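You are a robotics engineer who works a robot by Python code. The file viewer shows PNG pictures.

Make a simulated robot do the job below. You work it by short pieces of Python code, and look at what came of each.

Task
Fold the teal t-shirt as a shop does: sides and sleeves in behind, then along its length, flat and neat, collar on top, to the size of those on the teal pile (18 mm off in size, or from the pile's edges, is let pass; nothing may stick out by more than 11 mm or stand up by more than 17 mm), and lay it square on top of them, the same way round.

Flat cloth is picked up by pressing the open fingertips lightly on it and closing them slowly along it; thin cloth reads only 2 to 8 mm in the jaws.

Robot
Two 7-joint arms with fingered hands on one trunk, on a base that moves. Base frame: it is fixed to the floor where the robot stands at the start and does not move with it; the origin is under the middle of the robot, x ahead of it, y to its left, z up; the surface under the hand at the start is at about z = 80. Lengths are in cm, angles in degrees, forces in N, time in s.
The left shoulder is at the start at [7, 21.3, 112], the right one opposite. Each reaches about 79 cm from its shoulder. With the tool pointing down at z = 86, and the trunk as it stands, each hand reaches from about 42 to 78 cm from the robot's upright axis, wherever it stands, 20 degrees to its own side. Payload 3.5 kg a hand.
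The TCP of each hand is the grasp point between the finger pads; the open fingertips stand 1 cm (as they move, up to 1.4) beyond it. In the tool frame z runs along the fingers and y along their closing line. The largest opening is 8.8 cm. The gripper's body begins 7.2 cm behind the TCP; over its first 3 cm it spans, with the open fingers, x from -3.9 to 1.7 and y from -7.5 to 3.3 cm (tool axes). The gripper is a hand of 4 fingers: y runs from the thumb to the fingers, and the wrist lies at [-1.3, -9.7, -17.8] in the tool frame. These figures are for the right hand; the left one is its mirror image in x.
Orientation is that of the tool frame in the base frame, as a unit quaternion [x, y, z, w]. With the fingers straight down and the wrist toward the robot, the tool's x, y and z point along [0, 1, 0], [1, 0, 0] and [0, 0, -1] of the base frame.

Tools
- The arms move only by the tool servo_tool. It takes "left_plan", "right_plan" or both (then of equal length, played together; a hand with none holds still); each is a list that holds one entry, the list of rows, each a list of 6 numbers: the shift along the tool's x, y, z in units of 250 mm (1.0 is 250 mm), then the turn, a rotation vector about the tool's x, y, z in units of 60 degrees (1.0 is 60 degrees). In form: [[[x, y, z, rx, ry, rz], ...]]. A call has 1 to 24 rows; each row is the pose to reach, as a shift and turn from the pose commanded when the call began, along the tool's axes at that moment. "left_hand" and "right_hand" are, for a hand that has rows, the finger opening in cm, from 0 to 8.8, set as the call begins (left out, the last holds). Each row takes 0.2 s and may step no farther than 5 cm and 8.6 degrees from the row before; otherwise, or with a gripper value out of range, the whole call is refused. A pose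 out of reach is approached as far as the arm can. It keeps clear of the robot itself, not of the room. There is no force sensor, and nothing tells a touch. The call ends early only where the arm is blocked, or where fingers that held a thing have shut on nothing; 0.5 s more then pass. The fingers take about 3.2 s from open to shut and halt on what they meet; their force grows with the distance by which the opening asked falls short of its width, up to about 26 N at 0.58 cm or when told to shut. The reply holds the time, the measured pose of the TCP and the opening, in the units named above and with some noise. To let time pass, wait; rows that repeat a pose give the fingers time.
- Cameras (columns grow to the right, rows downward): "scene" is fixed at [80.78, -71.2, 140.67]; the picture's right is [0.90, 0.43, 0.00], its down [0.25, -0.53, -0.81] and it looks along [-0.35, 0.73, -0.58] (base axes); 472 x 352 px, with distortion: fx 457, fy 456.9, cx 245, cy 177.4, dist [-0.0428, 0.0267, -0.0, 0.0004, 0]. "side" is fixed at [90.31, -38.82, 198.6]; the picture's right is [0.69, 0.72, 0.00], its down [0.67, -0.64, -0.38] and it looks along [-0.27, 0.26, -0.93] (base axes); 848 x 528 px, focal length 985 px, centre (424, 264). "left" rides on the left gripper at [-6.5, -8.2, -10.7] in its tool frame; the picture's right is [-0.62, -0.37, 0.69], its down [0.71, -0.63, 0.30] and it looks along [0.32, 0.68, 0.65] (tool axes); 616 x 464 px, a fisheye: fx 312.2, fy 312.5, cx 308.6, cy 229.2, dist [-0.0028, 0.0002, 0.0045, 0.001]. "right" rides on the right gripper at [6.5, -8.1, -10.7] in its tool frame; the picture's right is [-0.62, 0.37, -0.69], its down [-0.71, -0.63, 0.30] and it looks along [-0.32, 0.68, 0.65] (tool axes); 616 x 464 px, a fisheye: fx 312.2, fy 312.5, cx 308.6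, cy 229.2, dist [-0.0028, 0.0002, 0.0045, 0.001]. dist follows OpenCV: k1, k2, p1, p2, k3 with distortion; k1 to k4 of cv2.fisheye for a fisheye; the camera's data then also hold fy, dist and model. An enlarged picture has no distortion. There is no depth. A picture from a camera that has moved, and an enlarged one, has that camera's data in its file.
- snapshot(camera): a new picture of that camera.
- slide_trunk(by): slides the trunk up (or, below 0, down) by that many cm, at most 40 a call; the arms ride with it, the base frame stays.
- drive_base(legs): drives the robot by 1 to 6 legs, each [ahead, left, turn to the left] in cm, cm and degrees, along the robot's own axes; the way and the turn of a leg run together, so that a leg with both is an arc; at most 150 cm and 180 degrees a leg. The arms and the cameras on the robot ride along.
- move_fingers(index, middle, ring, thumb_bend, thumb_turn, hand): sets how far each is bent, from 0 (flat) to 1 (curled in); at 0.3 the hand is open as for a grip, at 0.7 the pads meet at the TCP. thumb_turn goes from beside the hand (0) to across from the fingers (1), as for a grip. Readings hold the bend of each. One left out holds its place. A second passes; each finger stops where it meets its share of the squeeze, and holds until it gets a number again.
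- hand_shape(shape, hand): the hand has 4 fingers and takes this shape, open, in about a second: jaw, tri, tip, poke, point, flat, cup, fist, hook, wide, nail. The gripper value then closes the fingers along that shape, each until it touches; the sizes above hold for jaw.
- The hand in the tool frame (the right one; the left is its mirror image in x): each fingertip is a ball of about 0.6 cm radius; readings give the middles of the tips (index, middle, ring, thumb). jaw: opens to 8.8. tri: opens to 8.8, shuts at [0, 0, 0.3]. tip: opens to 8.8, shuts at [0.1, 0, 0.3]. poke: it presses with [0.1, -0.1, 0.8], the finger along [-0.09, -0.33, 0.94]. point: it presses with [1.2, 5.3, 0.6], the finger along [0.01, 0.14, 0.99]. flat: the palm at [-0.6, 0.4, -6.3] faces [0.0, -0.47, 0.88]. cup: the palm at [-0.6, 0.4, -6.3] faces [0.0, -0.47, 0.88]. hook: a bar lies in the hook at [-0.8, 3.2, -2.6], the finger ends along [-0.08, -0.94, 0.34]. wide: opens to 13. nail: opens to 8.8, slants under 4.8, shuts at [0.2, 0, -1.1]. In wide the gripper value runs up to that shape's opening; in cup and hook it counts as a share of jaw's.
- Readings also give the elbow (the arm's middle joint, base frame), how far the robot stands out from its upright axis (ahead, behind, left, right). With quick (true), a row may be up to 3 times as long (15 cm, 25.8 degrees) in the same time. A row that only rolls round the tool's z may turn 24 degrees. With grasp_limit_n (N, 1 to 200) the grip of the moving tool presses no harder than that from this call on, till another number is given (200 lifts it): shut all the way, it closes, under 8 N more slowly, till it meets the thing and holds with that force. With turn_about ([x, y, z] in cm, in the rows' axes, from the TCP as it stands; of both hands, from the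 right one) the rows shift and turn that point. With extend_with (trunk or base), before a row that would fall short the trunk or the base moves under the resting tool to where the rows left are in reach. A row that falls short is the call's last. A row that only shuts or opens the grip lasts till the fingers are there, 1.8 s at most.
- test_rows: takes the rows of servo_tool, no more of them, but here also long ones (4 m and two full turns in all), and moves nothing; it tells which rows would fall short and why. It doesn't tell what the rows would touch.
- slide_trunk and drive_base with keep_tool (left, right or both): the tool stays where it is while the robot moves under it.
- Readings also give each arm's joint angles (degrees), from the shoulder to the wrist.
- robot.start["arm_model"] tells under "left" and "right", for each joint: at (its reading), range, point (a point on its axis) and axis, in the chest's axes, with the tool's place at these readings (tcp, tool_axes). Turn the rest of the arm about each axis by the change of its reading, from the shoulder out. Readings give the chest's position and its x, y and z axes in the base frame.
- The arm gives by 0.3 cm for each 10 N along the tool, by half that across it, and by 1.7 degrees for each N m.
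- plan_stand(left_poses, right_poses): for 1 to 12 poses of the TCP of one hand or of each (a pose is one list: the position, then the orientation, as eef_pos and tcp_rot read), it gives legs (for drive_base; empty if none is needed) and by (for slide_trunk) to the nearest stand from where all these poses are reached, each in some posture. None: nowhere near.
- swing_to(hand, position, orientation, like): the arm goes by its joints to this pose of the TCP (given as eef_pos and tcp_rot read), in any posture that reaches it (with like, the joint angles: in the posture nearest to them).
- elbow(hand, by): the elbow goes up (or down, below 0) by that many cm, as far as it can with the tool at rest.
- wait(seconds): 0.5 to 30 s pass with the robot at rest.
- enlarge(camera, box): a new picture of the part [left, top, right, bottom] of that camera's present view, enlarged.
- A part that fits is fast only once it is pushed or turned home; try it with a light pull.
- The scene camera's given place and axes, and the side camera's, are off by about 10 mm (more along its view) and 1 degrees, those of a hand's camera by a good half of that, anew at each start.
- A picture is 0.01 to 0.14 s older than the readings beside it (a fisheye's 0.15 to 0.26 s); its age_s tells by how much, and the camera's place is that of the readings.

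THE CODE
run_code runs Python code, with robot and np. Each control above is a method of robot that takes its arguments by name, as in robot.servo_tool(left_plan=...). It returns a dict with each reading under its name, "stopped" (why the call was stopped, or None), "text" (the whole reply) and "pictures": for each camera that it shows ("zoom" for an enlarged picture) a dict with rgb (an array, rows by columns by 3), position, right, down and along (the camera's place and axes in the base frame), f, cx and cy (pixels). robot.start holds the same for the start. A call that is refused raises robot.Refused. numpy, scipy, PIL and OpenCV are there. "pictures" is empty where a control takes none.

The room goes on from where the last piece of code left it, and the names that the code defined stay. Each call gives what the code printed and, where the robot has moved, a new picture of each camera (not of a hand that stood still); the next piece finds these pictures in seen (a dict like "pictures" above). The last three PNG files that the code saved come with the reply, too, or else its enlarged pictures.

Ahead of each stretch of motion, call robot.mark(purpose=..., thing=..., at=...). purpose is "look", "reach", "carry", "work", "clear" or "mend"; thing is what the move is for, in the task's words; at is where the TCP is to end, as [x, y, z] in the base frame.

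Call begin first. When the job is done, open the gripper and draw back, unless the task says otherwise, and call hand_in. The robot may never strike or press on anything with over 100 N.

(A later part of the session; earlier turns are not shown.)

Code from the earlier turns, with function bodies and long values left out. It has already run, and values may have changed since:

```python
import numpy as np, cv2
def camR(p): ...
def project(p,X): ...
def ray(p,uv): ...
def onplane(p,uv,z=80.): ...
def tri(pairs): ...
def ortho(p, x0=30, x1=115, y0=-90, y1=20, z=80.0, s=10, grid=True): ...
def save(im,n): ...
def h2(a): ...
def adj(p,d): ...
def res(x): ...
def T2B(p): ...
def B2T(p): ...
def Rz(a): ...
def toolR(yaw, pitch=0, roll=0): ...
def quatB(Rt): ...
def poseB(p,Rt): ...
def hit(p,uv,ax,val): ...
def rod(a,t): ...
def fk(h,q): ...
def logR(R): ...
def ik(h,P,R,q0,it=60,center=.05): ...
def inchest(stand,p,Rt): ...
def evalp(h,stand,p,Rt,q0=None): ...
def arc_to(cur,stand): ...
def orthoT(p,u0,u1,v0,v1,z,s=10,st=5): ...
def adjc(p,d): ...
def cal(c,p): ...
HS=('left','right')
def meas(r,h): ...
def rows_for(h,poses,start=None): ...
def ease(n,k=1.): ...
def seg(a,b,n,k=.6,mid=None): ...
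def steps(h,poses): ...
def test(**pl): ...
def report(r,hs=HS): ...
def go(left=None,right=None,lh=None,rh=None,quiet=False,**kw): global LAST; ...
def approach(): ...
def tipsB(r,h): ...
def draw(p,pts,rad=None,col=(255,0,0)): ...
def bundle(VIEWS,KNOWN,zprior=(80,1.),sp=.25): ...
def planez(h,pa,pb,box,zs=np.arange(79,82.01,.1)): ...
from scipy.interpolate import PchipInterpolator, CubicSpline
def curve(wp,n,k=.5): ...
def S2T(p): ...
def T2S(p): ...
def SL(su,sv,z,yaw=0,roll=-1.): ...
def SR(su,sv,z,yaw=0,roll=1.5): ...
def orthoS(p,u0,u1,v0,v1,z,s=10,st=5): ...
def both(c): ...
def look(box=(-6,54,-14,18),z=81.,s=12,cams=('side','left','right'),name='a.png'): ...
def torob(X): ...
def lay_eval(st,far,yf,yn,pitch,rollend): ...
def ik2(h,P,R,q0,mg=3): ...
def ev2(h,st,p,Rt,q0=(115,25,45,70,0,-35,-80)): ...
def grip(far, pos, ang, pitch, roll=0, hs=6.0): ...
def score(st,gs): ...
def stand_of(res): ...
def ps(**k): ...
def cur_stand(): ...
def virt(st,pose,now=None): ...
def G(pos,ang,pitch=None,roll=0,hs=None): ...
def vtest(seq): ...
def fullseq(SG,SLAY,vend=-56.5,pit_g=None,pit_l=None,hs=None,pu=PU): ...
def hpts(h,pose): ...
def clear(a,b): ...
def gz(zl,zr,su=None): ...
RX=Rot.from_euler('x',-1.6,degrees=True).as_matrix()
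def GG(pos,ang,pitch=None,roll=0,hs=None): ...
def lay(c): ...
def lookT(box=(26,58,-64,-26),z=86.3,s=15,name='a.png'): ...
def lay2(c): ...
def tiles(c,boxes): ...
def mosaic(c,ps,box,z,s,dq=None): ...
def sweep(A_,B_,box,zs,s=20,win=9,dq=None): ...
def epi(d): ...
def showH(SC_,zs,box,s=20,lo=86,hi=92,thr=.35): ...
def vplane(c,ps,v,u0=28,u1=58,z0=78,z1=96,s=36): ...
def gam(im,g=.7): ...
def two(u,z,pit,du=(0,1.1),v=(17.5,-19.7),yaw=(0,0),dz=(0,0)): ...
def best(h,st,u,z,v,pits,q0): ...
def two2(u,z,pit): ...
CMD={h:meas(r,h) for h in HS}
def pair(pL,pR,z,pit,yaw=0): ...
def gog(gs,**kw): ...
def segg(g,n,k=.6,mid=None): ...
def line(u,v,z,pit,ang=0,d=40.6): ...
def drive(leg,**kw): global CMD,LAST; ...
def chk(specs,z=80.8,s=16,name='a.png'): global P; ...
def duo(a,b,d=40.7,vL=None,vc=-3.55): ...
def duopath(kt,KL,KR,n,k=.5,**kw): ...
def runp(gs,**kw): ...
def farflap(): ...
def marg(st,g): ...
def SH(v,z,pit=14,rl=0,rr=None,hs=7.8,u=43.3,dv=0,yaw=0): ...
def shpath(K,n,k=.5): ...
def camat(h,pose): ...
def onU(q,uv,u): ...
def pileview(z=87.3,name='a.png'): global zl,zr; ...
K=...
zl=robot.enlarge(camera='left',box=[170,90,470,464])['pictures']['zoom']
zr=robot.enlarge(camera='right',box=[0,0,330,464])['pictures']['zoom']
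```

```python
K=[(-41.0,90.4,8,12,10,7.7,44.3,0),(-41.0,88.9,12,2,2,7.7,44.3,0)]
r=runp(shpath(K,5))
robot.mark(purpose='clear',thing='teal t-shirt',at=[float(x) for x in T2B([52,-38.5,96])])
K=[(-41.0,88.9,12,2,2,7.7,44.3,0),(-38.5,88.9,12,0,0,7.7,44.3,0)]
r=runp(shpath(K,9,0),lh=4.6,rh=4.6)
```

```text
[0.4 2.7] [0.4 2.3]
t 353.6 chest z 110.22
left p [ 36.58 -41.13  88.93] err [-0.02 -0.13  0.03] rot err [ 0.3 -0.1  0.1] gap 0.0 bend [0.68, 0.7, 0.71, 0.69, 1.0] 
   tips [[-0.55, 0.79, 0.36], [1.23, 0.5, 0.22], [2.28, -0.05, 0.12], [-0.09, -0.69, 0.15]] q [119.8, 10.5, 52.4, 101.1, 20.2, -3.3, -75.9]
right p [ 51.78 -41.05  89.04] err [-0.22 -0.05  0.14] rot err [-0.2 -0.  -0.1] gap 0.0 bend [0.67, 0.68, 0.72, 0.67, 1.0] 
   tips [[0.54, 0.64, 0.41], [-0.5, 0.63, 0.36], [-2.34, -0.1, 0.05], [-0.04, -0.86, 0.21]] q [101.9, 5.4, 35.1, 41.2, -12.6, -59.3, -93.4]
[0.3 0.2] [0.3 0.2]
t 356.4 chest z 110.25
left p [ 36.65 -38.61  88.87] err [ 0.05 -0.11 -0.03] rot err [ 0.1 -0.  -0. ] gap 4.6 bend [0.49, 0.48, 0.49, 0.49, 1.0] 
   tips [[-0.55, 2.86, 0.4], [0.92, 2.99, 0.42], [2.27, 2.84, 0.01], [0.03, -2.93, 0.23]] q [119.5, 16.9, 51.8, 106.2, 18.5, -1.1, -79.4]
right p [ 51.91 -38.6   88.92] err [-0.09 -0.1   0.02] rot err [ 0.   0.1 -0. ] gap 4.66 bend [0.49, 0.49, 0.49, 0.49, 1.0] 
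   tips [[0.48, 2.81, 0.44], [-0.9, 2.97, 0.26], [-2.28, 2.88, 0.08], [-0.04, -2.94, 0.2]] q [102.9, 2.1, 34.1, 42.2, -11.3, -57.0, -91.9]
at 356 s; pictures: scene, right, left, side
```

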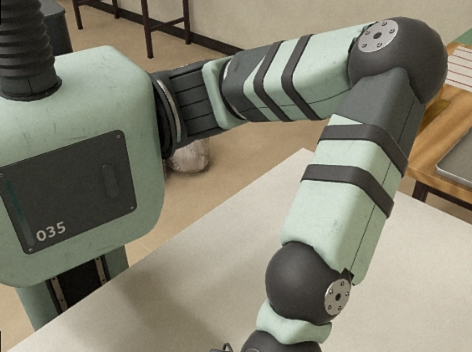

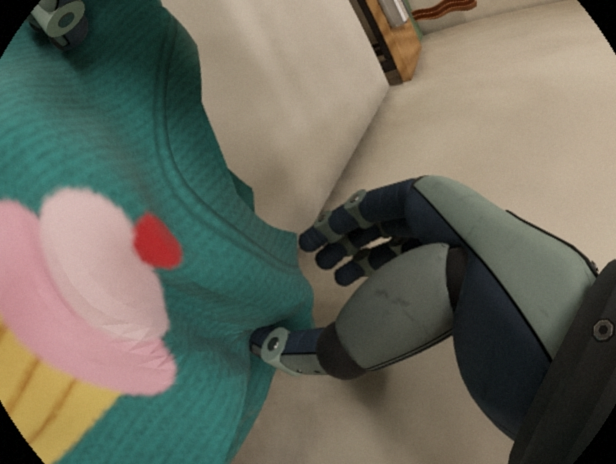

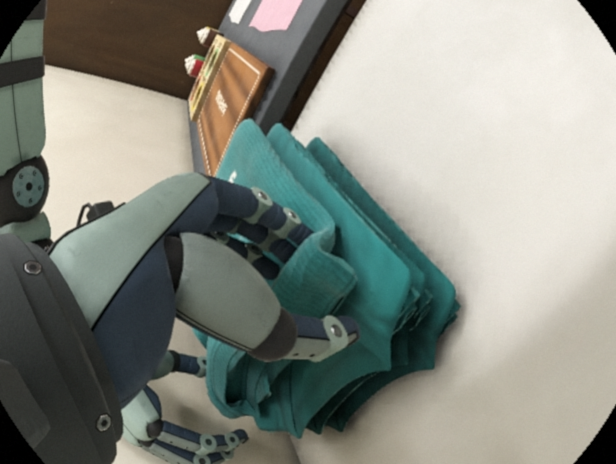

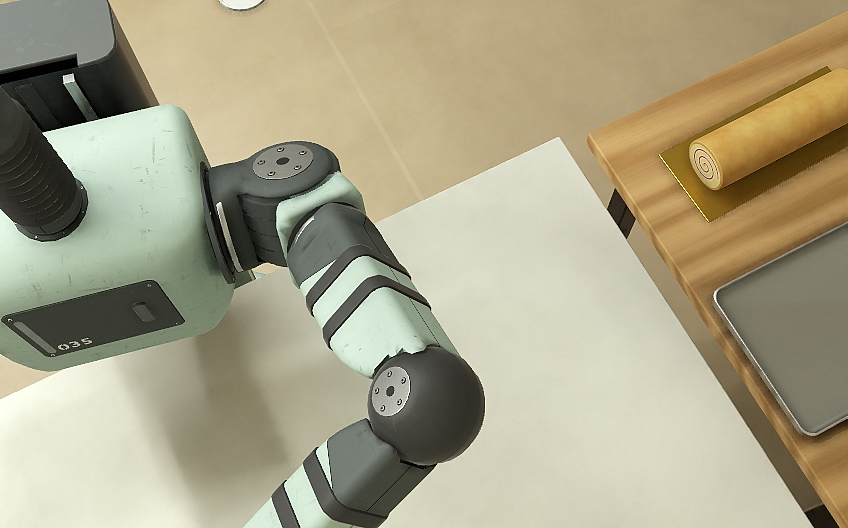

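```python
g={'left':(np.array([37.5,-34.5,98.5]),toolR(-80,8,12)@RX),'right':(np.array([52,-44.5,100.]),toolR(90,14,-8)@RX)}
gs=segg(g,9,mid={h:CMD[h][0]+[0,0,9] for h in HS})
print([round(clear(x['left'],x['right']),1) for x in gs])
r=runp(gs)
P={c:robot.snapshot(camera=c)['pictures'][c] for c in HS}
save(np.hstack([gam(orthoT(cal(c,P[c]),28,58,-64,-28,88.3,18),.7) for c in HS]),'a.png')
```

```text
[4.9, 5.0, 5.3, 5.9, 6.9, 8.2, 8.2, 8.2, 8.1]
[1.8 2.2] [2.  1.2]
t 359.3 chest z 110.25
left p [ 37.46 -34.63  98.46] err [-0.04 -0.13 -0.04] rot err [-0.2 -0.1 -0.2] gap 4.6 bend [0.49, 0.48, 0.49, 0.5, 1.0] 
   tips [[-0.55, 2.86, 0.4], [0.88, 2.99, 0.33], [2.27, 2.84, 0.01], [0.03, -2.93, 0.23]] q [135.1, 16.5, 55.6, 103.7, 34.5, -18.3, -66.0]
right p [ 51.93 -44.57 100.03] err [-0.07 -0.07  0.03] rot err [ 0.1 -0.1 -0. ] gap 4.66 bend [0.49, 0.49, 0.49, 0.49, 1.0] 
   tips [[0.48, 2.81, 0.44], [-0.9, 2.97, 0.26], [-2.28, 2.88, 0.08], [-0.04, -2.94, 0.2]] q [116.2, 4.2, 29.1, 41.8, -10.7, -67.5, -90.1]
at 359 s; pictures: scene, right, left, side, a.png
```

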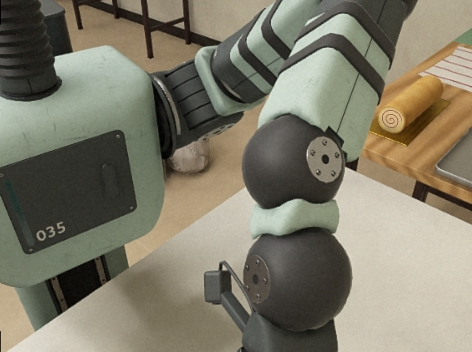

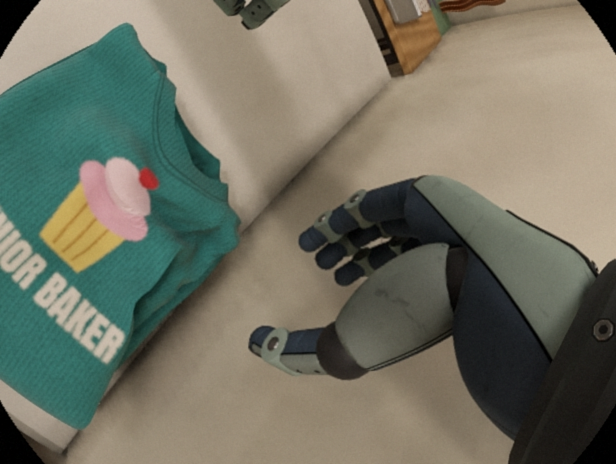

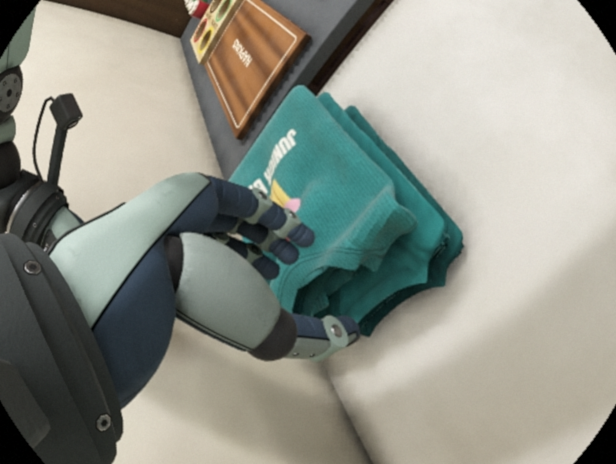

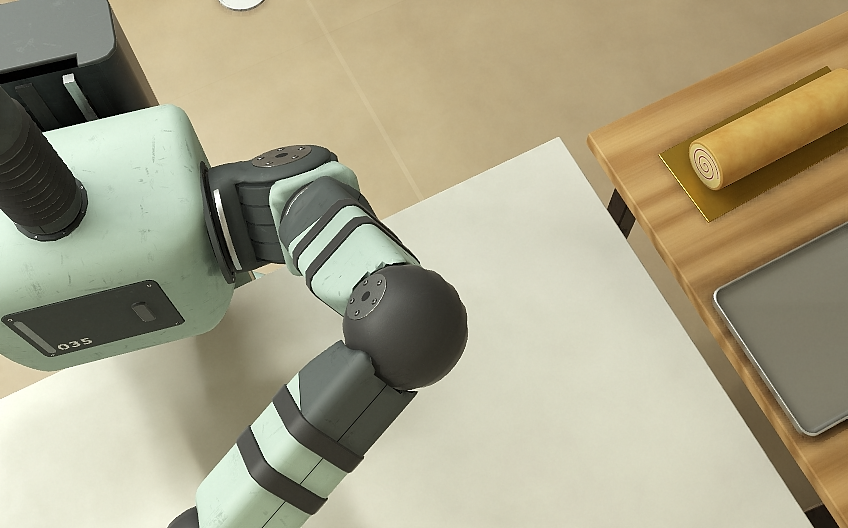

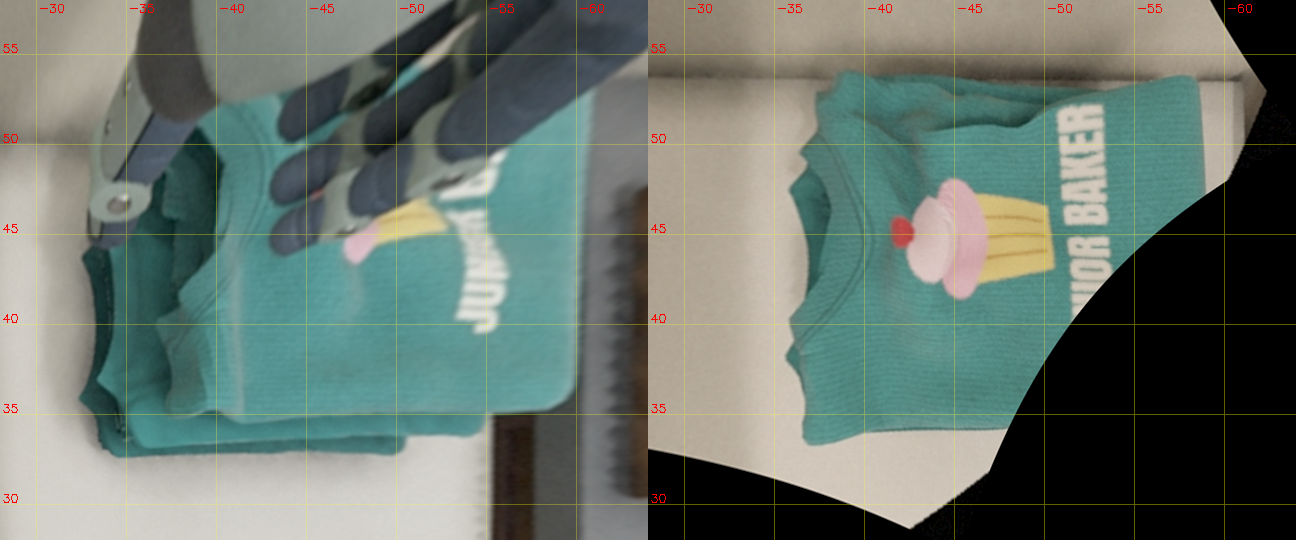

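```python
zl=robot.enlarge(camera='left',box=[220,70,440,340])['pictures']['zoom']; save(gam(zl['rgb'],.7),'a.png')
zr=robot.enlarge(camera='right',box=[0,10,260,440])['pictures']['zoom']; save(gam(zr['rgb'],.7),'b.png')
zr2=robot.enlarge(camera='right',box=[70,140,260,370])['pictures']['zoom']; save(gam(zr2['rgb'],.7),'c.png')
for c,z_ in (('left',zl),('right',zr)): print(c,B2T(cal(c,z_)['position']).round(1))
```

```text
left [ 28.1 -29.  109.3]
right [ 43.2 -51.4 109.5]
at 359 s; pictures: a.png, b.png, c.png
```

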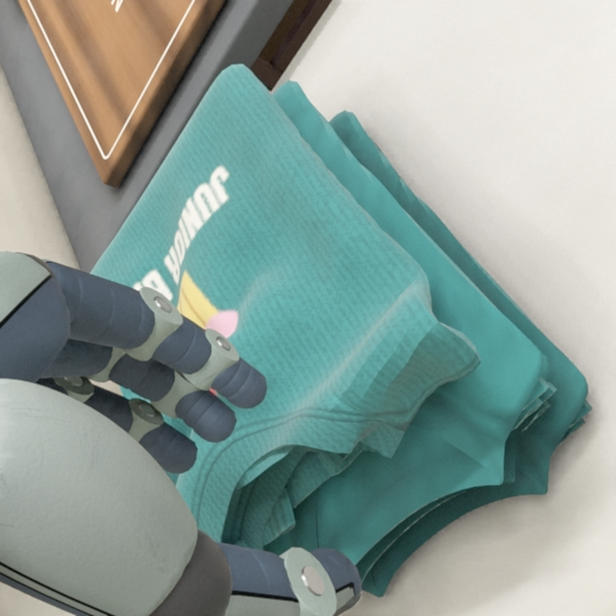

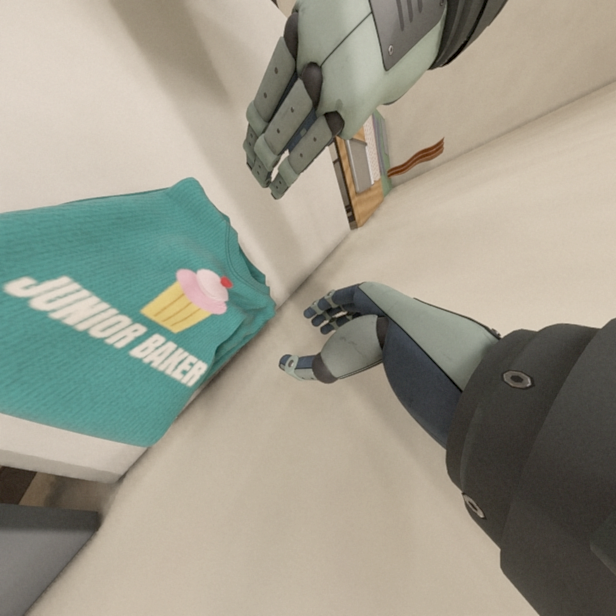

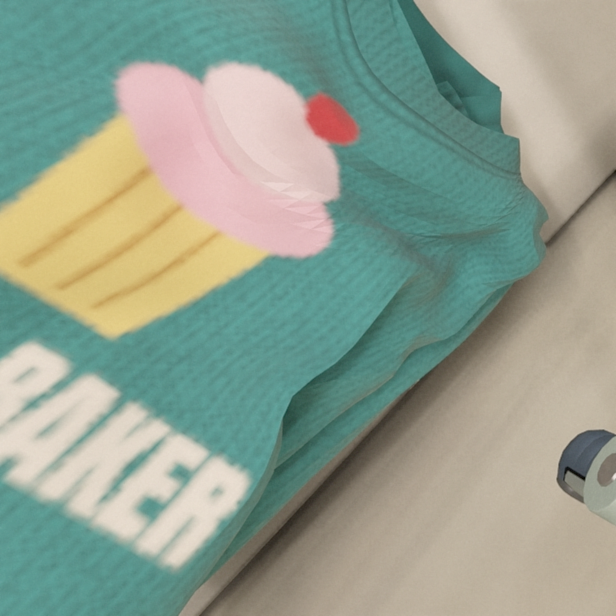

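```python
ql,qr=cal('left',zl),cal('right',zr)
for nm,a,b in (('cup base near',(186,271),(140,312)),('pink near',(238,313),(178,271)),('J low',(220,168),(5,290)),('J top',(229,197),(66,279)),('shoulder near',(479,360),(192,178)),('neck near',(390,457),(227,217))):
    X,e=tri([(ql,a),(qr,b)]); print(nm,B2T(X).round(1),np.round(e,1))
```

```text
cup base near [ 43.4 -50.6  90.2] [4.  3.4]
pink near [ 41.8 -46.   90.2] [3.6 2.2]
J low [ 38.8 -53.7  89.6] [5.1 9. ]
J top [ 39.3 -51.7  89.8] [3.2 4.1]
shoulder near [ 34.2 -37.3  89.1] [16.4  7.1]
neck near [ 38.8 -36.4  89.6] [15.2  5.2]
at 359 s; pictures: none, as the robot has not moved
```

```python
RB=[[0,10,150,160],[100,10,260,170],[0,130,150,280],[110,130,270,290],[0,260,170,430]]
TA=tiles('right',RB)
a=(CMD['right'][0]+[0,3.5,0],CMD['right'][1])
print(clear(CMD['left'],a))
robot.mark(purpose='reach',thing='teal t-shirt shoulder',at=[float(x) for x in T2B([51.5,-38,89])])
r=go(right=seg(CMD['right'],a,4),quiet=True)
robot.wait(seconds=.5)
TB=tiles('right',[[0,30,150,180],[90,30,250,190],[0,150,150,300],[90,150,250,310],[0,280,170,450]])
box=(31,57,-62,-32)
def sweep(c1,A_,c2,B_,box,zs,s=16,win=1.3):
    sc=[]
    def hp(im):
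        g=im.mean(2); g=np.log(g+10); g=cv2.GaussianBlur(g,(0,0),.8); return g-cv2.GaussianBlur(g,(0,0),4)
    for z in zs:
        a,ma=mosaic(c1,A_,box,z,s); b,mb=mosaic(c2,B_,box,z,s); a,b=hp(a),hp(b); m=cv2.erode((ma&mb).astype(np.uint8),np.ones((13,13))).astype(np.float32); a=np.clip(a,-.06,.06)*m; b=np.clip(b,-.06,.06)*m
        G_=lambda x: cv2.GaussianBlur(x,(0,0),win*s/2)
        sc.append(G_(a*b)/np.sqrt(G_(a*a)*G_(b*b)+1e-12)*m)
    return np.array(sc)
zs=np.arange(85,92.6,.1); SC=sweep('right',TA,'right',TB,box,zs)
Hm=zs[SC.argmax(0)]; Cf=SC.max(0)
def showH(Hm,Cf,box,tex,s=16,lo=86,hi=92,th=.3):
    im=cv2.applyColorMap((np.clip((Hm-lo)/(hi-lo),0,1)*255).astype(np.uint8),cv2.COLORMAP_TURBO)[...,::-1].copy(); im[Cf<th]=0
    u0,u1,v0,v1=box
    for u in range(u0+1,u1,2):
        for v in range(v0+1,v1,2):
            r_,c_=int((u1-u)*s),int((v1-v)*s)
            if Cf[r_,c_]>th: cv2.putText(im,'%.1f'%(Hm[r_,c_]-80),(c_-13,r_+4),0,.36,(255,255,255),1)
    t=gam(np.clip(tex,0,255))
    for u in range(35,u1,5): cv2.putText(t,str(u),(2,int((u1-u)*s)+4),0,.4,(255,0,0),1)
    for v in range(-60,v1,5): cv2.putText(t,str(v),(int((v1-v)*s)-12,12),0,.4,(255,0,0),1)
    return np.hstack([im,t])
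save(cv2.resize(showH(Hm,Cf,box,mosaic('right',TA,box,89.3,16)[0]),None,fx=1.4,fy=1.4),'a.png')
print(np.percentile(Cf,[25,50,75]))
```

```text
7.642806834121078
[0.06223362 0.76654235 0.88760209]
at 361 s; pictures: scene, right, side, a.png
```

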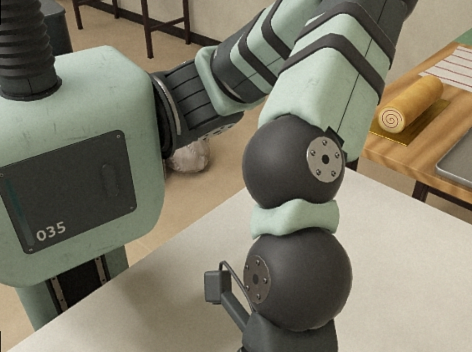

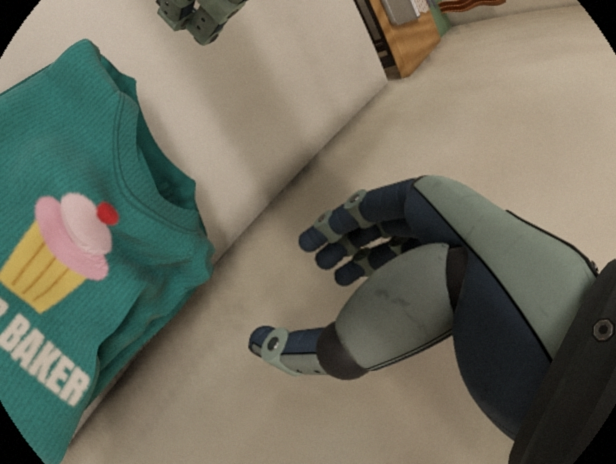

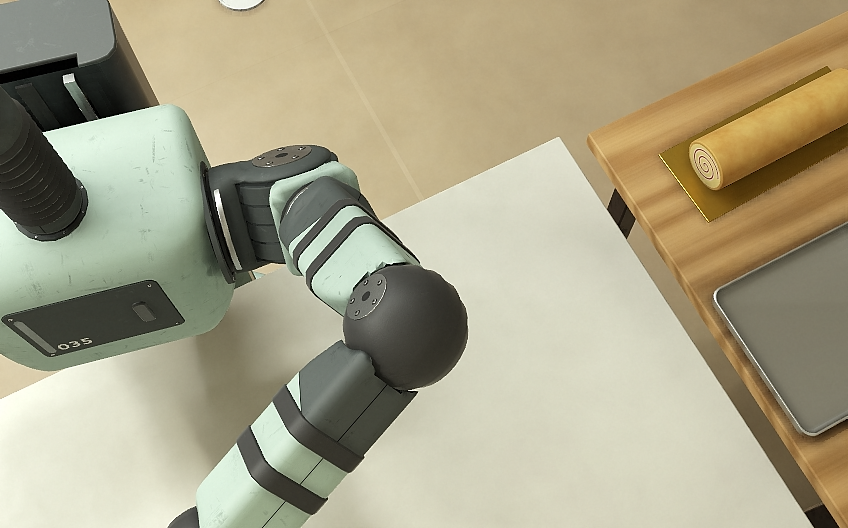

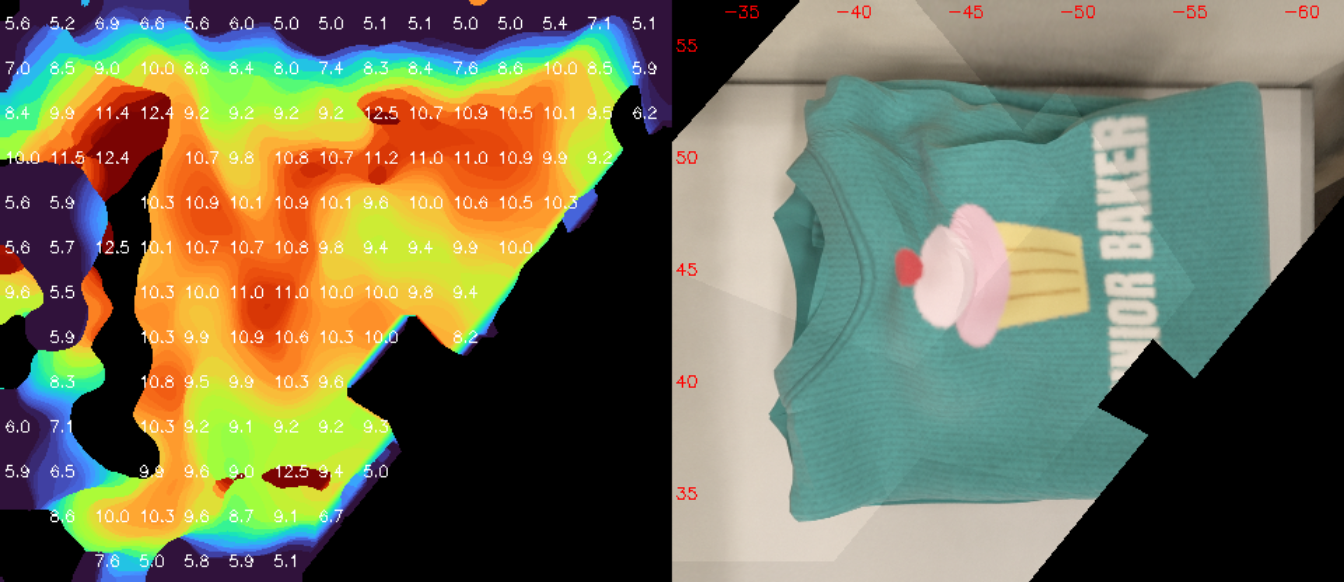

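```python
def FG(v,z,pit=12,rl=0,rr=None,hs=7.1,u=43.9,dv=0): return SH(v,z,pit,rl,rr,hs,u,dv)
for st in [cur_stand(),(-9.6,-25.3,-18,110),(-9.6,-25.3,-18,104),(-9.6,-25.3,-22,104),(-9.6,-25.3,-22,100),(-9.6,-25.3,-15,104)]:
    print(np.round(st,1),[((pt,rl),tuple(int(round(x)) for x in marg(st,FG(-58.2,88,pt,rl)))) for pt,rl in ((10,0),(14,0),(14,7),(18,7),(14,13))],'hang',[tuple(int(round(x)) for x in marg(st,FG(v,z,12,0))) for v,z in ((-42,102.5),(-37,106))])
```

```text
[ -9.6 -25.  -12.3 110.2] [((10, 0), (6, -1)), ((14, 0), (7, 0)), ((14, 7), (-1, -1)), ((18, 7), (-1, 0)), ((14, 13), (-3, -2))] hang [(39, 29), (38, 24)]
[ -9.6 -25.3 -18.  110. ] [((10, 0), (16, -2)), ((14, 0), (17, -2)), ((14, 7), (10, -2)), ((18, 7), (10, -2)), ((14, 13), (0, -3))] hang [(40, 0), (36, 0)]
[ -9.6 -25.3 -18.  104. ] [((10, 0), (16, -2)), ((14, 0), (17, -2)), ((14, 7), (9, -2)), ((18, 7), (10, -1)), ((14, 13), (0, -3))] hang [(36, -1), (32, -2)]
[ -9.6 -25.3 -22.  104. ] [((10, 0), (22, -3)), ((14, 0), (23, -3)), ((14, 7), (16, -3)), ((18, 7), (16, -2)), ((14, 13), (8, -4))] hang [(34, -2), (30, -3)]
[ -9.6 -25.3 -22.  100. ] [((10, 0), (22, -4)), ((14, 0), (22, -3)), ((14, 7), (15, -3)), ((18, 7), (15, -2)), ((14, 13), (7, -4))] hang [(32, -3), (28, -4)]
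[ -9.6 -25.3 -15.  104. ] [((10, 0), (11, -2)), ((14, 0), (12, -1)), ((14, 7), (3, -1)), ((18, 7), (4, -1)), ((14, 13), (-2, -2))] hang [(37, 0), (34, -1)]
at 361 s; pictures: none, as the robot has not moved
```

```python
def FG(v,z,pl=8,pr=20,rl=0,rr=0,uL=37.,uR=50.3,yl=0,yr=0):
    return {'left':(np.array([uL,v,z],float),toolR(-90+yl,pl,rl)@RX),'right':(np.array([uR,v,z],float),toolR(90+yr,pr,rr)@RX)}
st=cur_stand()
for kw in (dict(),dict(pr=17),dict(pr=20,rr=7,rl=3),dict(pr=17,rr=7,rl=4,yl=-8,yr=-10),dict(pr=14,rr=7,rl=6,yl=-12,yr=-15,pl=12),dict(pr=20,rr=10,rl=6,yl=-12,yr=-10,pl=12)):
    g=FG(-58.2,88,**kw); print(kw,np.round(marg(st,g)),round(clear(g['left'],g['right']),1))
```

```text
{} [ 5. 25.] 2.9
{'pr': 17} [ 5. 19.] 3.3
{'pr': 20, 'rr': 7, 'rl': 3} [-0. 18.] 3.0
{'pr': 17, 'rr': 7, 'rl': 4, 'yl': -8, 'yr': -10} [-1. 24.] 1.8
{'pr': 14, 'rr': 7, 'rl': 6, 'yl': -12, 'yr': -15, 'pl': 12} [-2. 25.] 1.3
{'pr': 20, 'rr': 10, 'rl': 6, 'yl': -12, 'yr': -10, 'pl': 12} [-2. 26.] 1.2
at 361 s; pictures: none, as the robot has not moved
```

```python
KW=dict(pl=9,pr=16,rl=2,rr=5)
g=FG(-58.0,92.3,**KW)
gs=segg(g,14,mid={'left':[37,-50,99],'right':[51,-53,100]})
print([round(clear(x['left'],x['right']),1) for x in gs])
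robot.mark(purpose='mend',thing='teal t-shirt fold edge',at=[float(x) for x in T2B([50.3,-58,88])])
r=runp(gs,lh=3.8,rh=3.8)
chk((('left',(30,57,-66,-46)),('right',(30,57,-66,-46))),z=88.2,s=22)
```

```text
[7.6, 7.5, 7.4, 7.3, 7.2, 7.0, 6.5, 6.0, 5.4, 4.9, 4.4, 4.0, 3.7, 3.5]
[2.4 1.2] [1.8 1.3]
t 365.0 chest z 110.24
left p [ 36.93 -58.16  92.22] err [-0.07 -0.16 -0.08] rot err [ 0.2 -0.1  0.1] gap 3.8 bend [0.53, 0.53, 0.52, 0.53, 1.0] 
   tips [[-0.48, 2.51, 0.29], [0.91, 2.47, 0.29], [2.3, 2.57, 0.06], [0.03, -2.61, 0.26]] q [113.8, -21.1, 54.0, 55.3, 22.6, -25.9, -67.4]
right p [ 50.23 -58.04  92.35] err [-0.07 -0.04  0.05] rot err [-0.2  0.1  0. ] gap 3.76 bend [0.53, 0.53, 0.52, 0.54, 1.0] 
   tips [[0.45, 2.5, 0.3], [-0.9, 2.48, 0.34], [-2.35, 2.58, 0.04], [-0.01, -2.5, 0.27]] q [97.4, 20.4, 39.8, 26.4, -18.3, -78.7, -101.5]
at 365 s; pictures: scene, right, left, side, a.png
```

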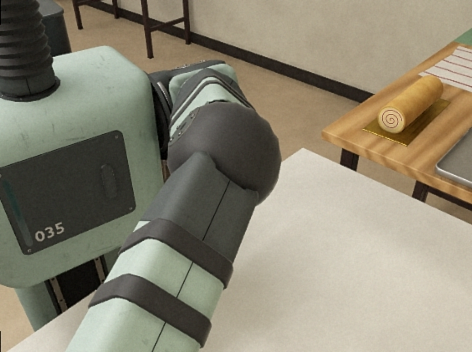

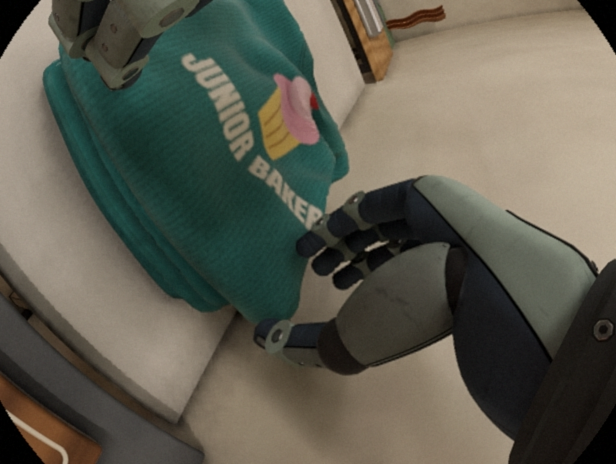

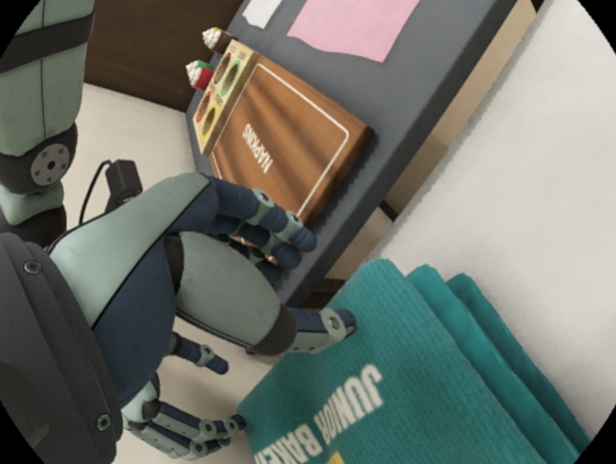

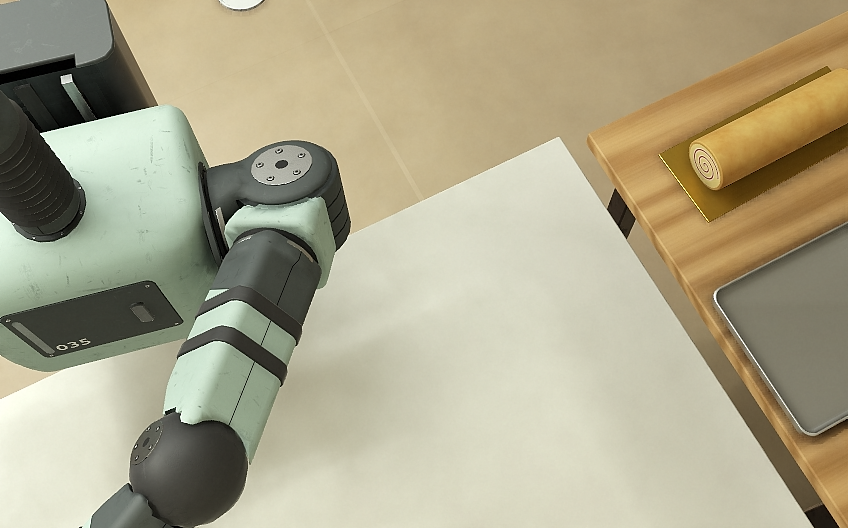

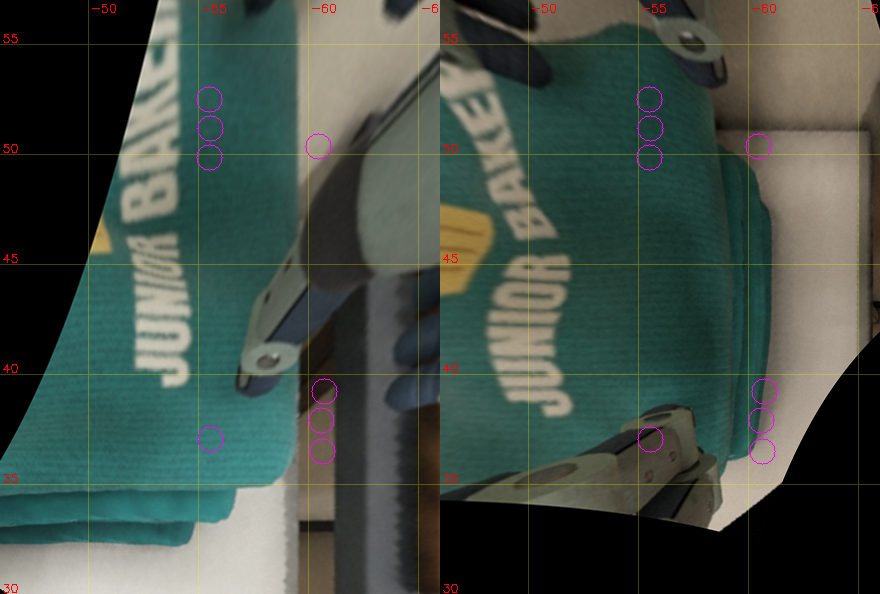

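```python
KW=dict(pl=9,pr=18,rl=2,rr=5)
g=FG(-58.1,88.15,**KW)
r=runp(segg(g,6))
```

```text
[0.9 0. ] [0.9 0.4]
t 366.7 chest z 110.21
left p [ 36.94 -58.18  88.18] err [-0.06 -0.08  0.03] rot err [ 0.2 -0.2  0.1] gap 3.8 bend [0.53, 0.53, 0.52, 0.53, 1.0] 
   tips [[-0.48, 2.51, 0.29], [0.91, 2.47, 0.29], [2.3, 2.57, 0.06], [0.03, -2.61, 0.26]] q [109.0, -22.0, 51.3, 54.5, 20.5, -22.6, -68.3]
right p [ 50.14 -58.12  88.3 ] err [-0.16 -0.02  0.15] rot err [ 0.3  0.  -0.2] gap 3.78 bend [0.53, 0.53, 0.52, 0.54, 1.0] 
   tips [[0.45, 2.5, 0.3], [-0.9, 2.48, 0.34], [-2.35, 2.58, 0.04], [-0.01, -2.5, 0.27]] q [94.6, 22.0, 39.3, 30.3, -18.3, -72.5, -105.9]
at 367 s; pictures: scene, right, left, side
```

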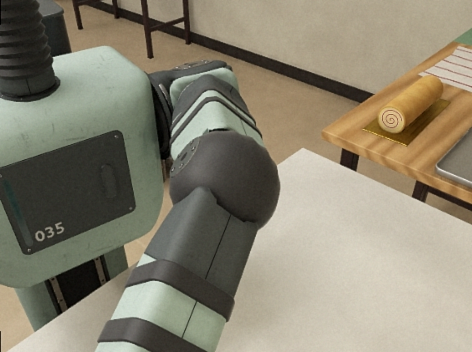

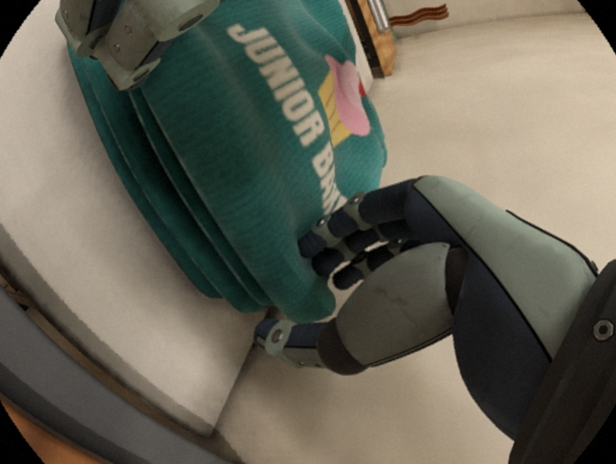

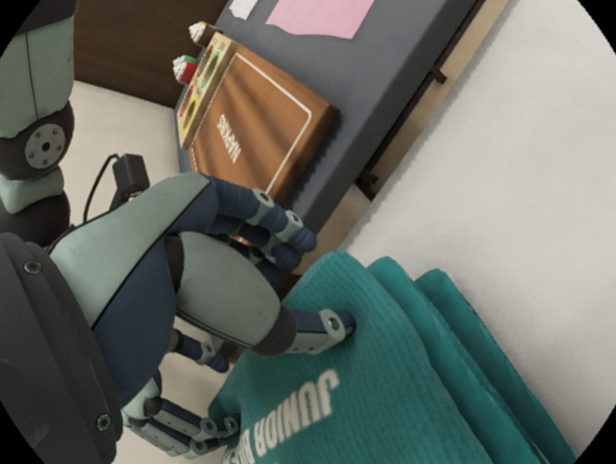

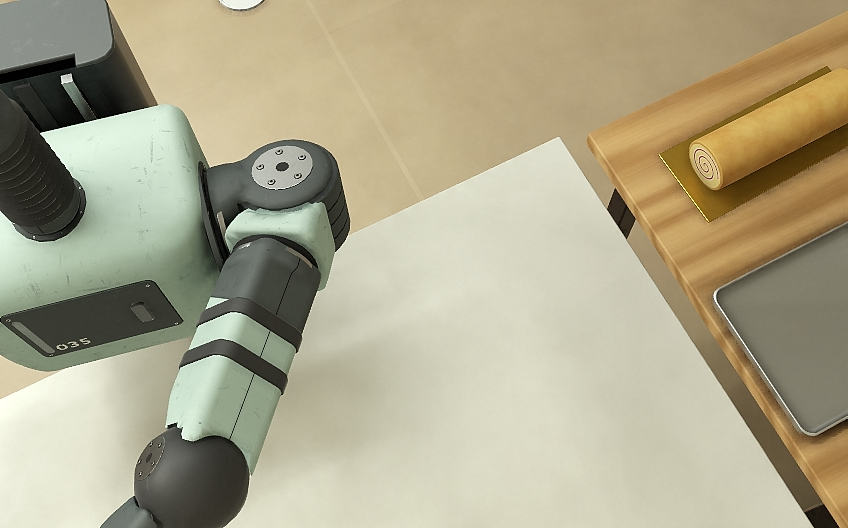

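```python
def FG2(v,zl_,zr_,**kw):
    g=FG(v,zl_,**kw); g['right'][0][2]=zr_; return g
g=FG2(-58.1,87.7,88.1,**KW); r=gog([g]*2)
g=FG2(-57.3,87.65,88.05,pl=9,pr=18,rl=3,rr=5); r=gog(segg(g,4,0),lh=2.0,rh=2.0,quiet=True)
g=FG2(-56.7,87.65,88.05,pl=9,pr=18,rl=3,rr=5); r=gog(segg(g,4,0)+[g]*3,lh=0,rh=0)
```

```text
t 367.4 chest z 110.24
left p [ 36.88 -58.25  87.99] err [-0.12 -0.15  0.29] rot err [ 0.2 -0.3  0.1] gap 3.86 bend [0.53, 0.53, 0.52, 0.53, 1.0] 
   tips [[-0.48, 2.51, 0.29], [0.91, 2.47, 0.29], [2.3, 2.57, 0.06], [0.06, -2.57, 0.25]] q [108.6, -22.4, 51.0, 54.0, 20.4, -22.6, -68.3]
right p [ 50.09 -58.12  88.32] err [-0.21 -0.02  0.22] rot err [ 0.3 -0.1 -0.4] gap 3.67 bend [0.53, 0.53, 0.52, 0.54, 1.0] 
   tips [[0.48, 2.54, 0.37], [-0.9, 2.48, 0.34], [-2.35, 2.58, 0.04], [-0.01, -2.5, 0.27]] q [94.5, 22.0, 39.4, 30.2, -18.3, -72.5, -105.9]
t 371.1 chest z 110.14
left p [ 36.83 -57.04  87.97] err [-0.17 -0.34  0.32] rot err [-0.3 -0.1  0. ] gap 0.42 bend [0.66, 0.68, 0.7, 0.67, 1.0] 
   tips [[-0.55, 0.83, 0.38], [0.88, 0.77, 0.27], [2.43, 0.45, 0.16], [-0.08, -0.54, 0.14]] q [109.1, -19.3, 53.6, 58.0, 22.7, -20.8, -70.6]
right p [ 50.05 -56.87  88.36] err [-0.25 -0.17  0.31] rot err [ 0.2 -0.1 -0.4] gap 0.5 bend [0.67, 0.69, 0.71, 0.67, 1.0] 
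   tips [[0.64, 0.9, 0.24], [-0.84, 0.76, 0.23], [-2.28, 0.4, 0.04], [0.16, -0.59, 0.11]] q [97.1, 22.2, 37.0, 35.7, -19.5, -68.6, -104.3]
at 371 s; pictures: scene, right, left, side
```

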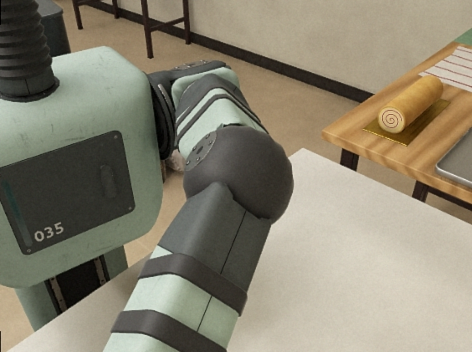

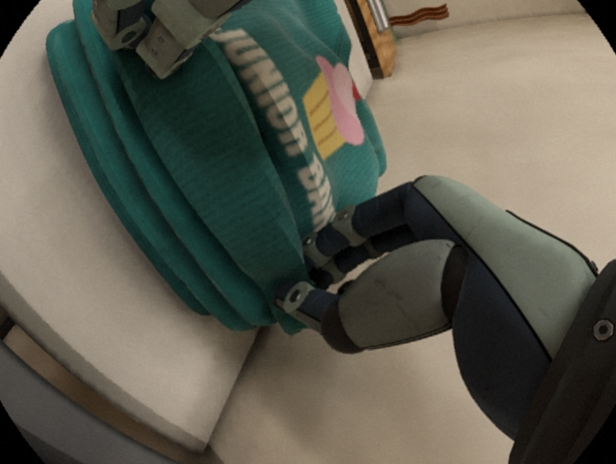

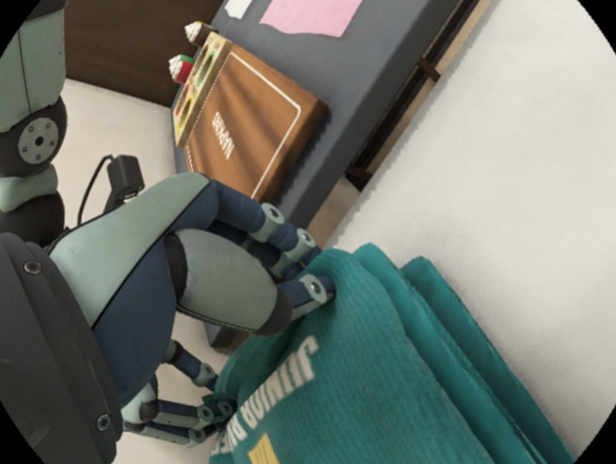

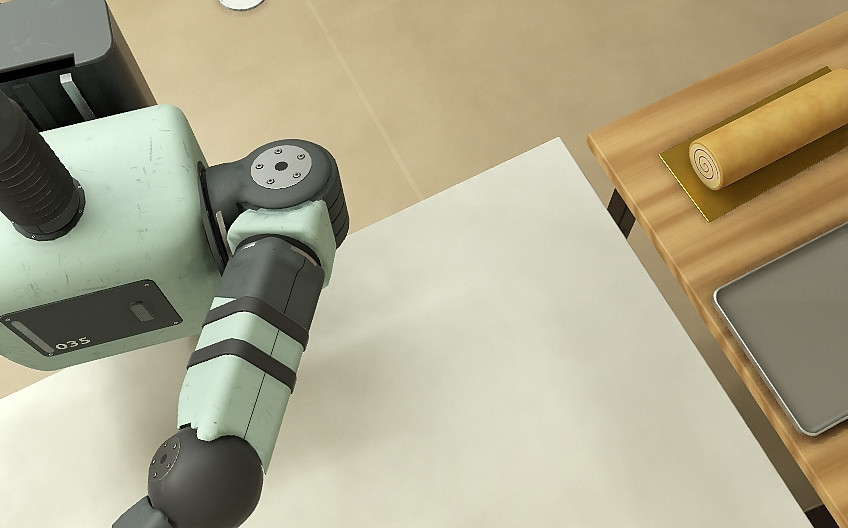

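```python
def fgpath(K,n,k=.5):
    K=np.array(K,float)  # v,zL,zR,pl,pr,rl,rr,uL,uR
    s=np.r_[0,np.cumsum(np.linalg.norm(np.diff(K[:,[0,1,7]],axis=0),axis=1))]; f=PchipInterpolator(s/s[-1],K); o=[]
    for t in np.minimum(ease(n,k),1):
        a=f(t); o.append(FG2(a[0],a[1],a[2],pl=a[3],pr=a[4],rl=a[5],rr=a[6],uL=a[7],uR=a[8]))
    return o
K=[(-56.7,87.65,88.05,9,18,3,5,37,50.3),(-54,93,93.2,9,17,2,4,36.9,50.2),(-47.5,99.5,99.7,8,13,2,2,36.8,50.1),(-42.5,102.6,102.8,7,10,4,0,36.7,50.05)]
robot.mark(purpose='mend',thing='teal t-shirt',at=[float(x) for x in T2B([50,-42.5,102.8])])
r=runp(fgpath(K,14))
zl=robot.enlarge(camera='left',box=[270,200,560,464])['pictures']['zoom']; save(gam(zl['rgb'],.7),'a.png')
zr=robot.enlarge(camera='right',box=[0,0,330,400])['pictures']['zoom']; save(gam(zr['rgb'],.7),'b.png')
```

```text
[2.  0.6] [2. 1.]
t 375.7 chest z 110.28
left p [ 36.67 -42.72 102.59] err [-0.03 -0.22 -0.01] rot err [ 0.  -0.1 -0.2] gap 0.36 bend [0.67, 0.68, 0.7, 0.67, 1.0] 
   tips [[-0.55, 0.83, 0.38], [0.75, 0.79, 0.32], [2.41, 0.4, 0.09], [-0.08, -0.54, 0.14]] q [132.5, 9.0, 60.3, 89.8, 28.4, -28.3, -69.1]
right p [ 49.96 -42.62 102.75] err [-0.09 -0.12 -0.05] rot err [ 0.1 -0.1  0. ] gap 0.06 bend [0.66, 0.69, 0.71, 0.69, 1.0] 
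   tips [[0.68, 0.93, 0.45], [-1.07, 0.74, 0.31], [-2.36, 0.11, 0.08], [0.25, -0.56, 0.18]] q [117.5, 8.1, 36.6, 44.9, -10.8, -70.7, -85.7]
at 376 s; pictures: scene, right, left, side, a.png, b.png
```

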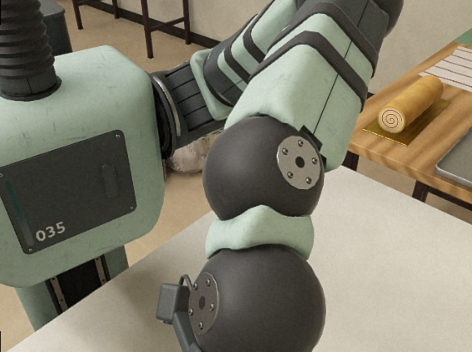

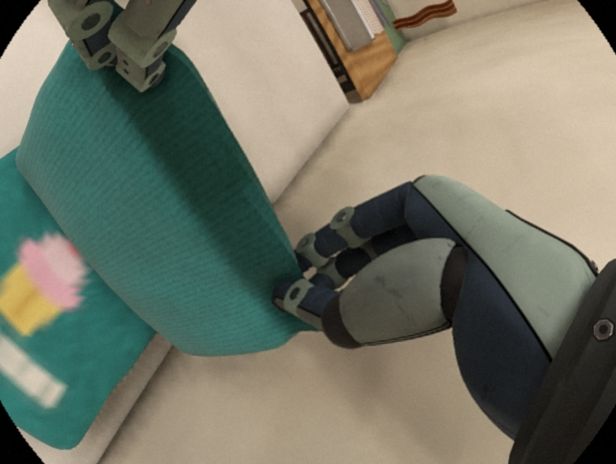

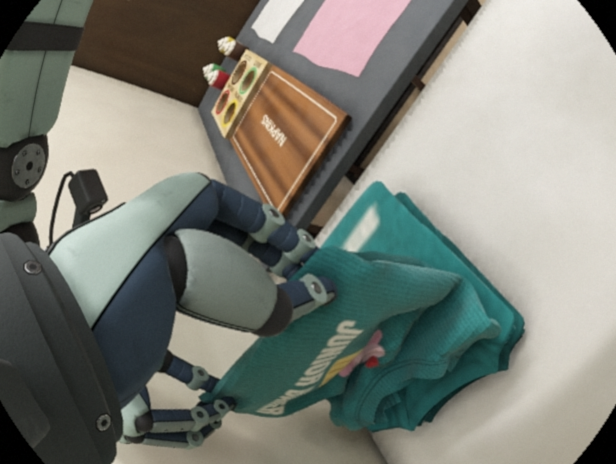

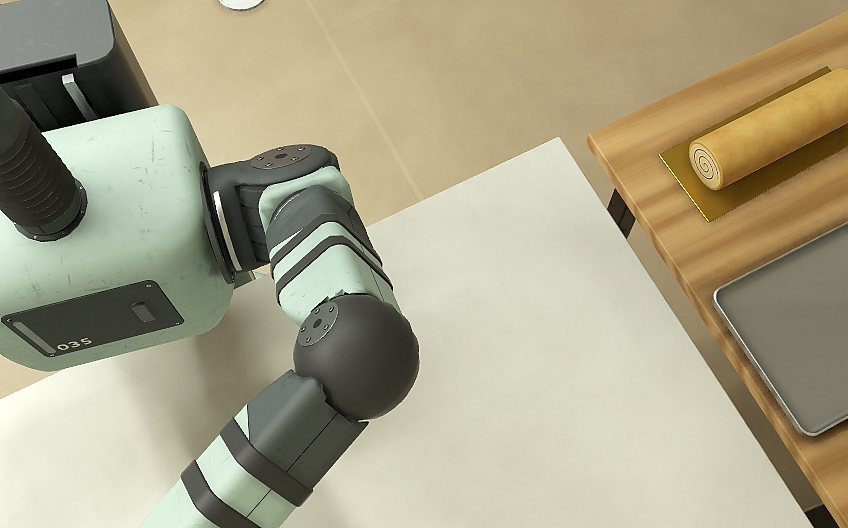

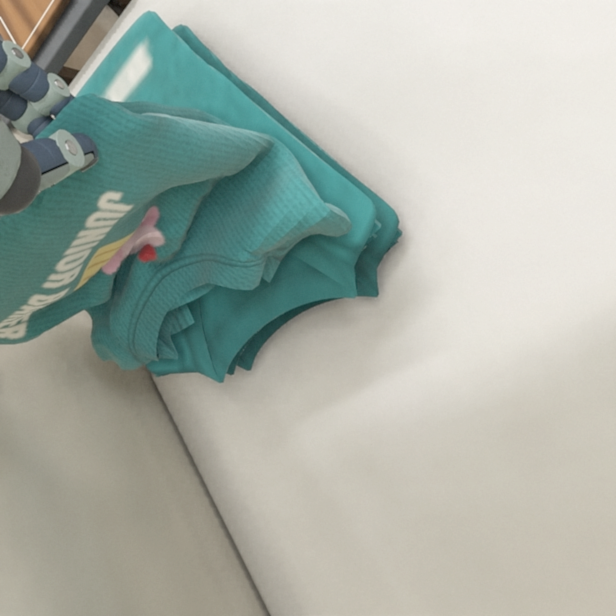

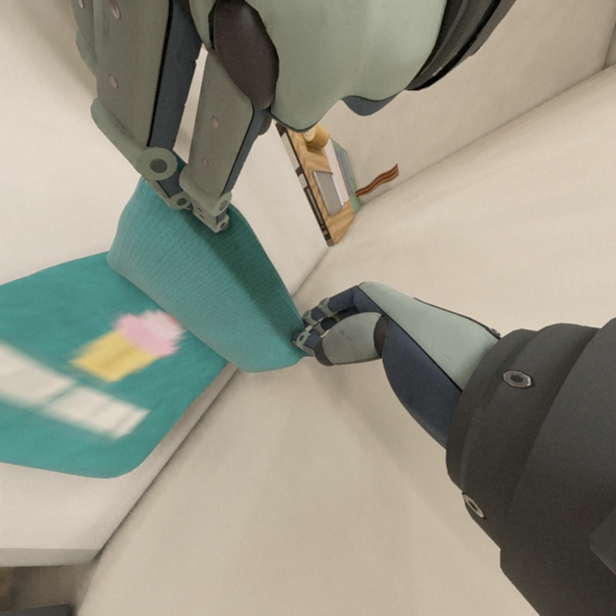

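```python
K=[(-42.5,102.6,102.8,7,10,4,0,36.7,50.05),(-39.3,104.7,104.9,6,9,8,2,36.7,50.05)]
r=runp(fgpath(K,5))
zl=robot.enlarge(camera='left',box=[270,240,560,464])['pictures']['zoom']; save(gam(zl['rgb'],.7),'a.png')
```

```text
[1. 1.] [1.  0.6]
t 377.0 chest z 110.26
left p [ 36.65 -39.39 104.68] err [-0.05 -0.09 -0.02] rot err [-0.2 -0.1 -0.1] gap 0.36 bend [0.67, 0.69, 0.7, 0.67, 1.0] 
   tips [[-0.55, 0.83, 0.38], [0.75, 0.79, 0.32], [2.33, 0.32, 0.16], [-0.1, -0.69, 0.16]] q [136.9, 11.3, 58.8, 90.5, 30.9, -34.9, -70.0]
right p [ 49.91 -39.34 104.87] err [-0.14 -0.04 -0.03] rot err [-0.1  0.1 -0. ] gap 0.0 bend [0.65, 0.69, 0.71, 0.69, 1.0] 
   tips [[0.59, 0.93, 0.48], [-0.83, 0.76, 0.35], [-2.38, 0.01, 0.08], [0.25, -0.56, 0.18]] q [117.3, 5.3, 40.5, 41.7, -9.4, -72.8, -82.4]
at 377 s; pictures: scene, right, left, side, a.png
```

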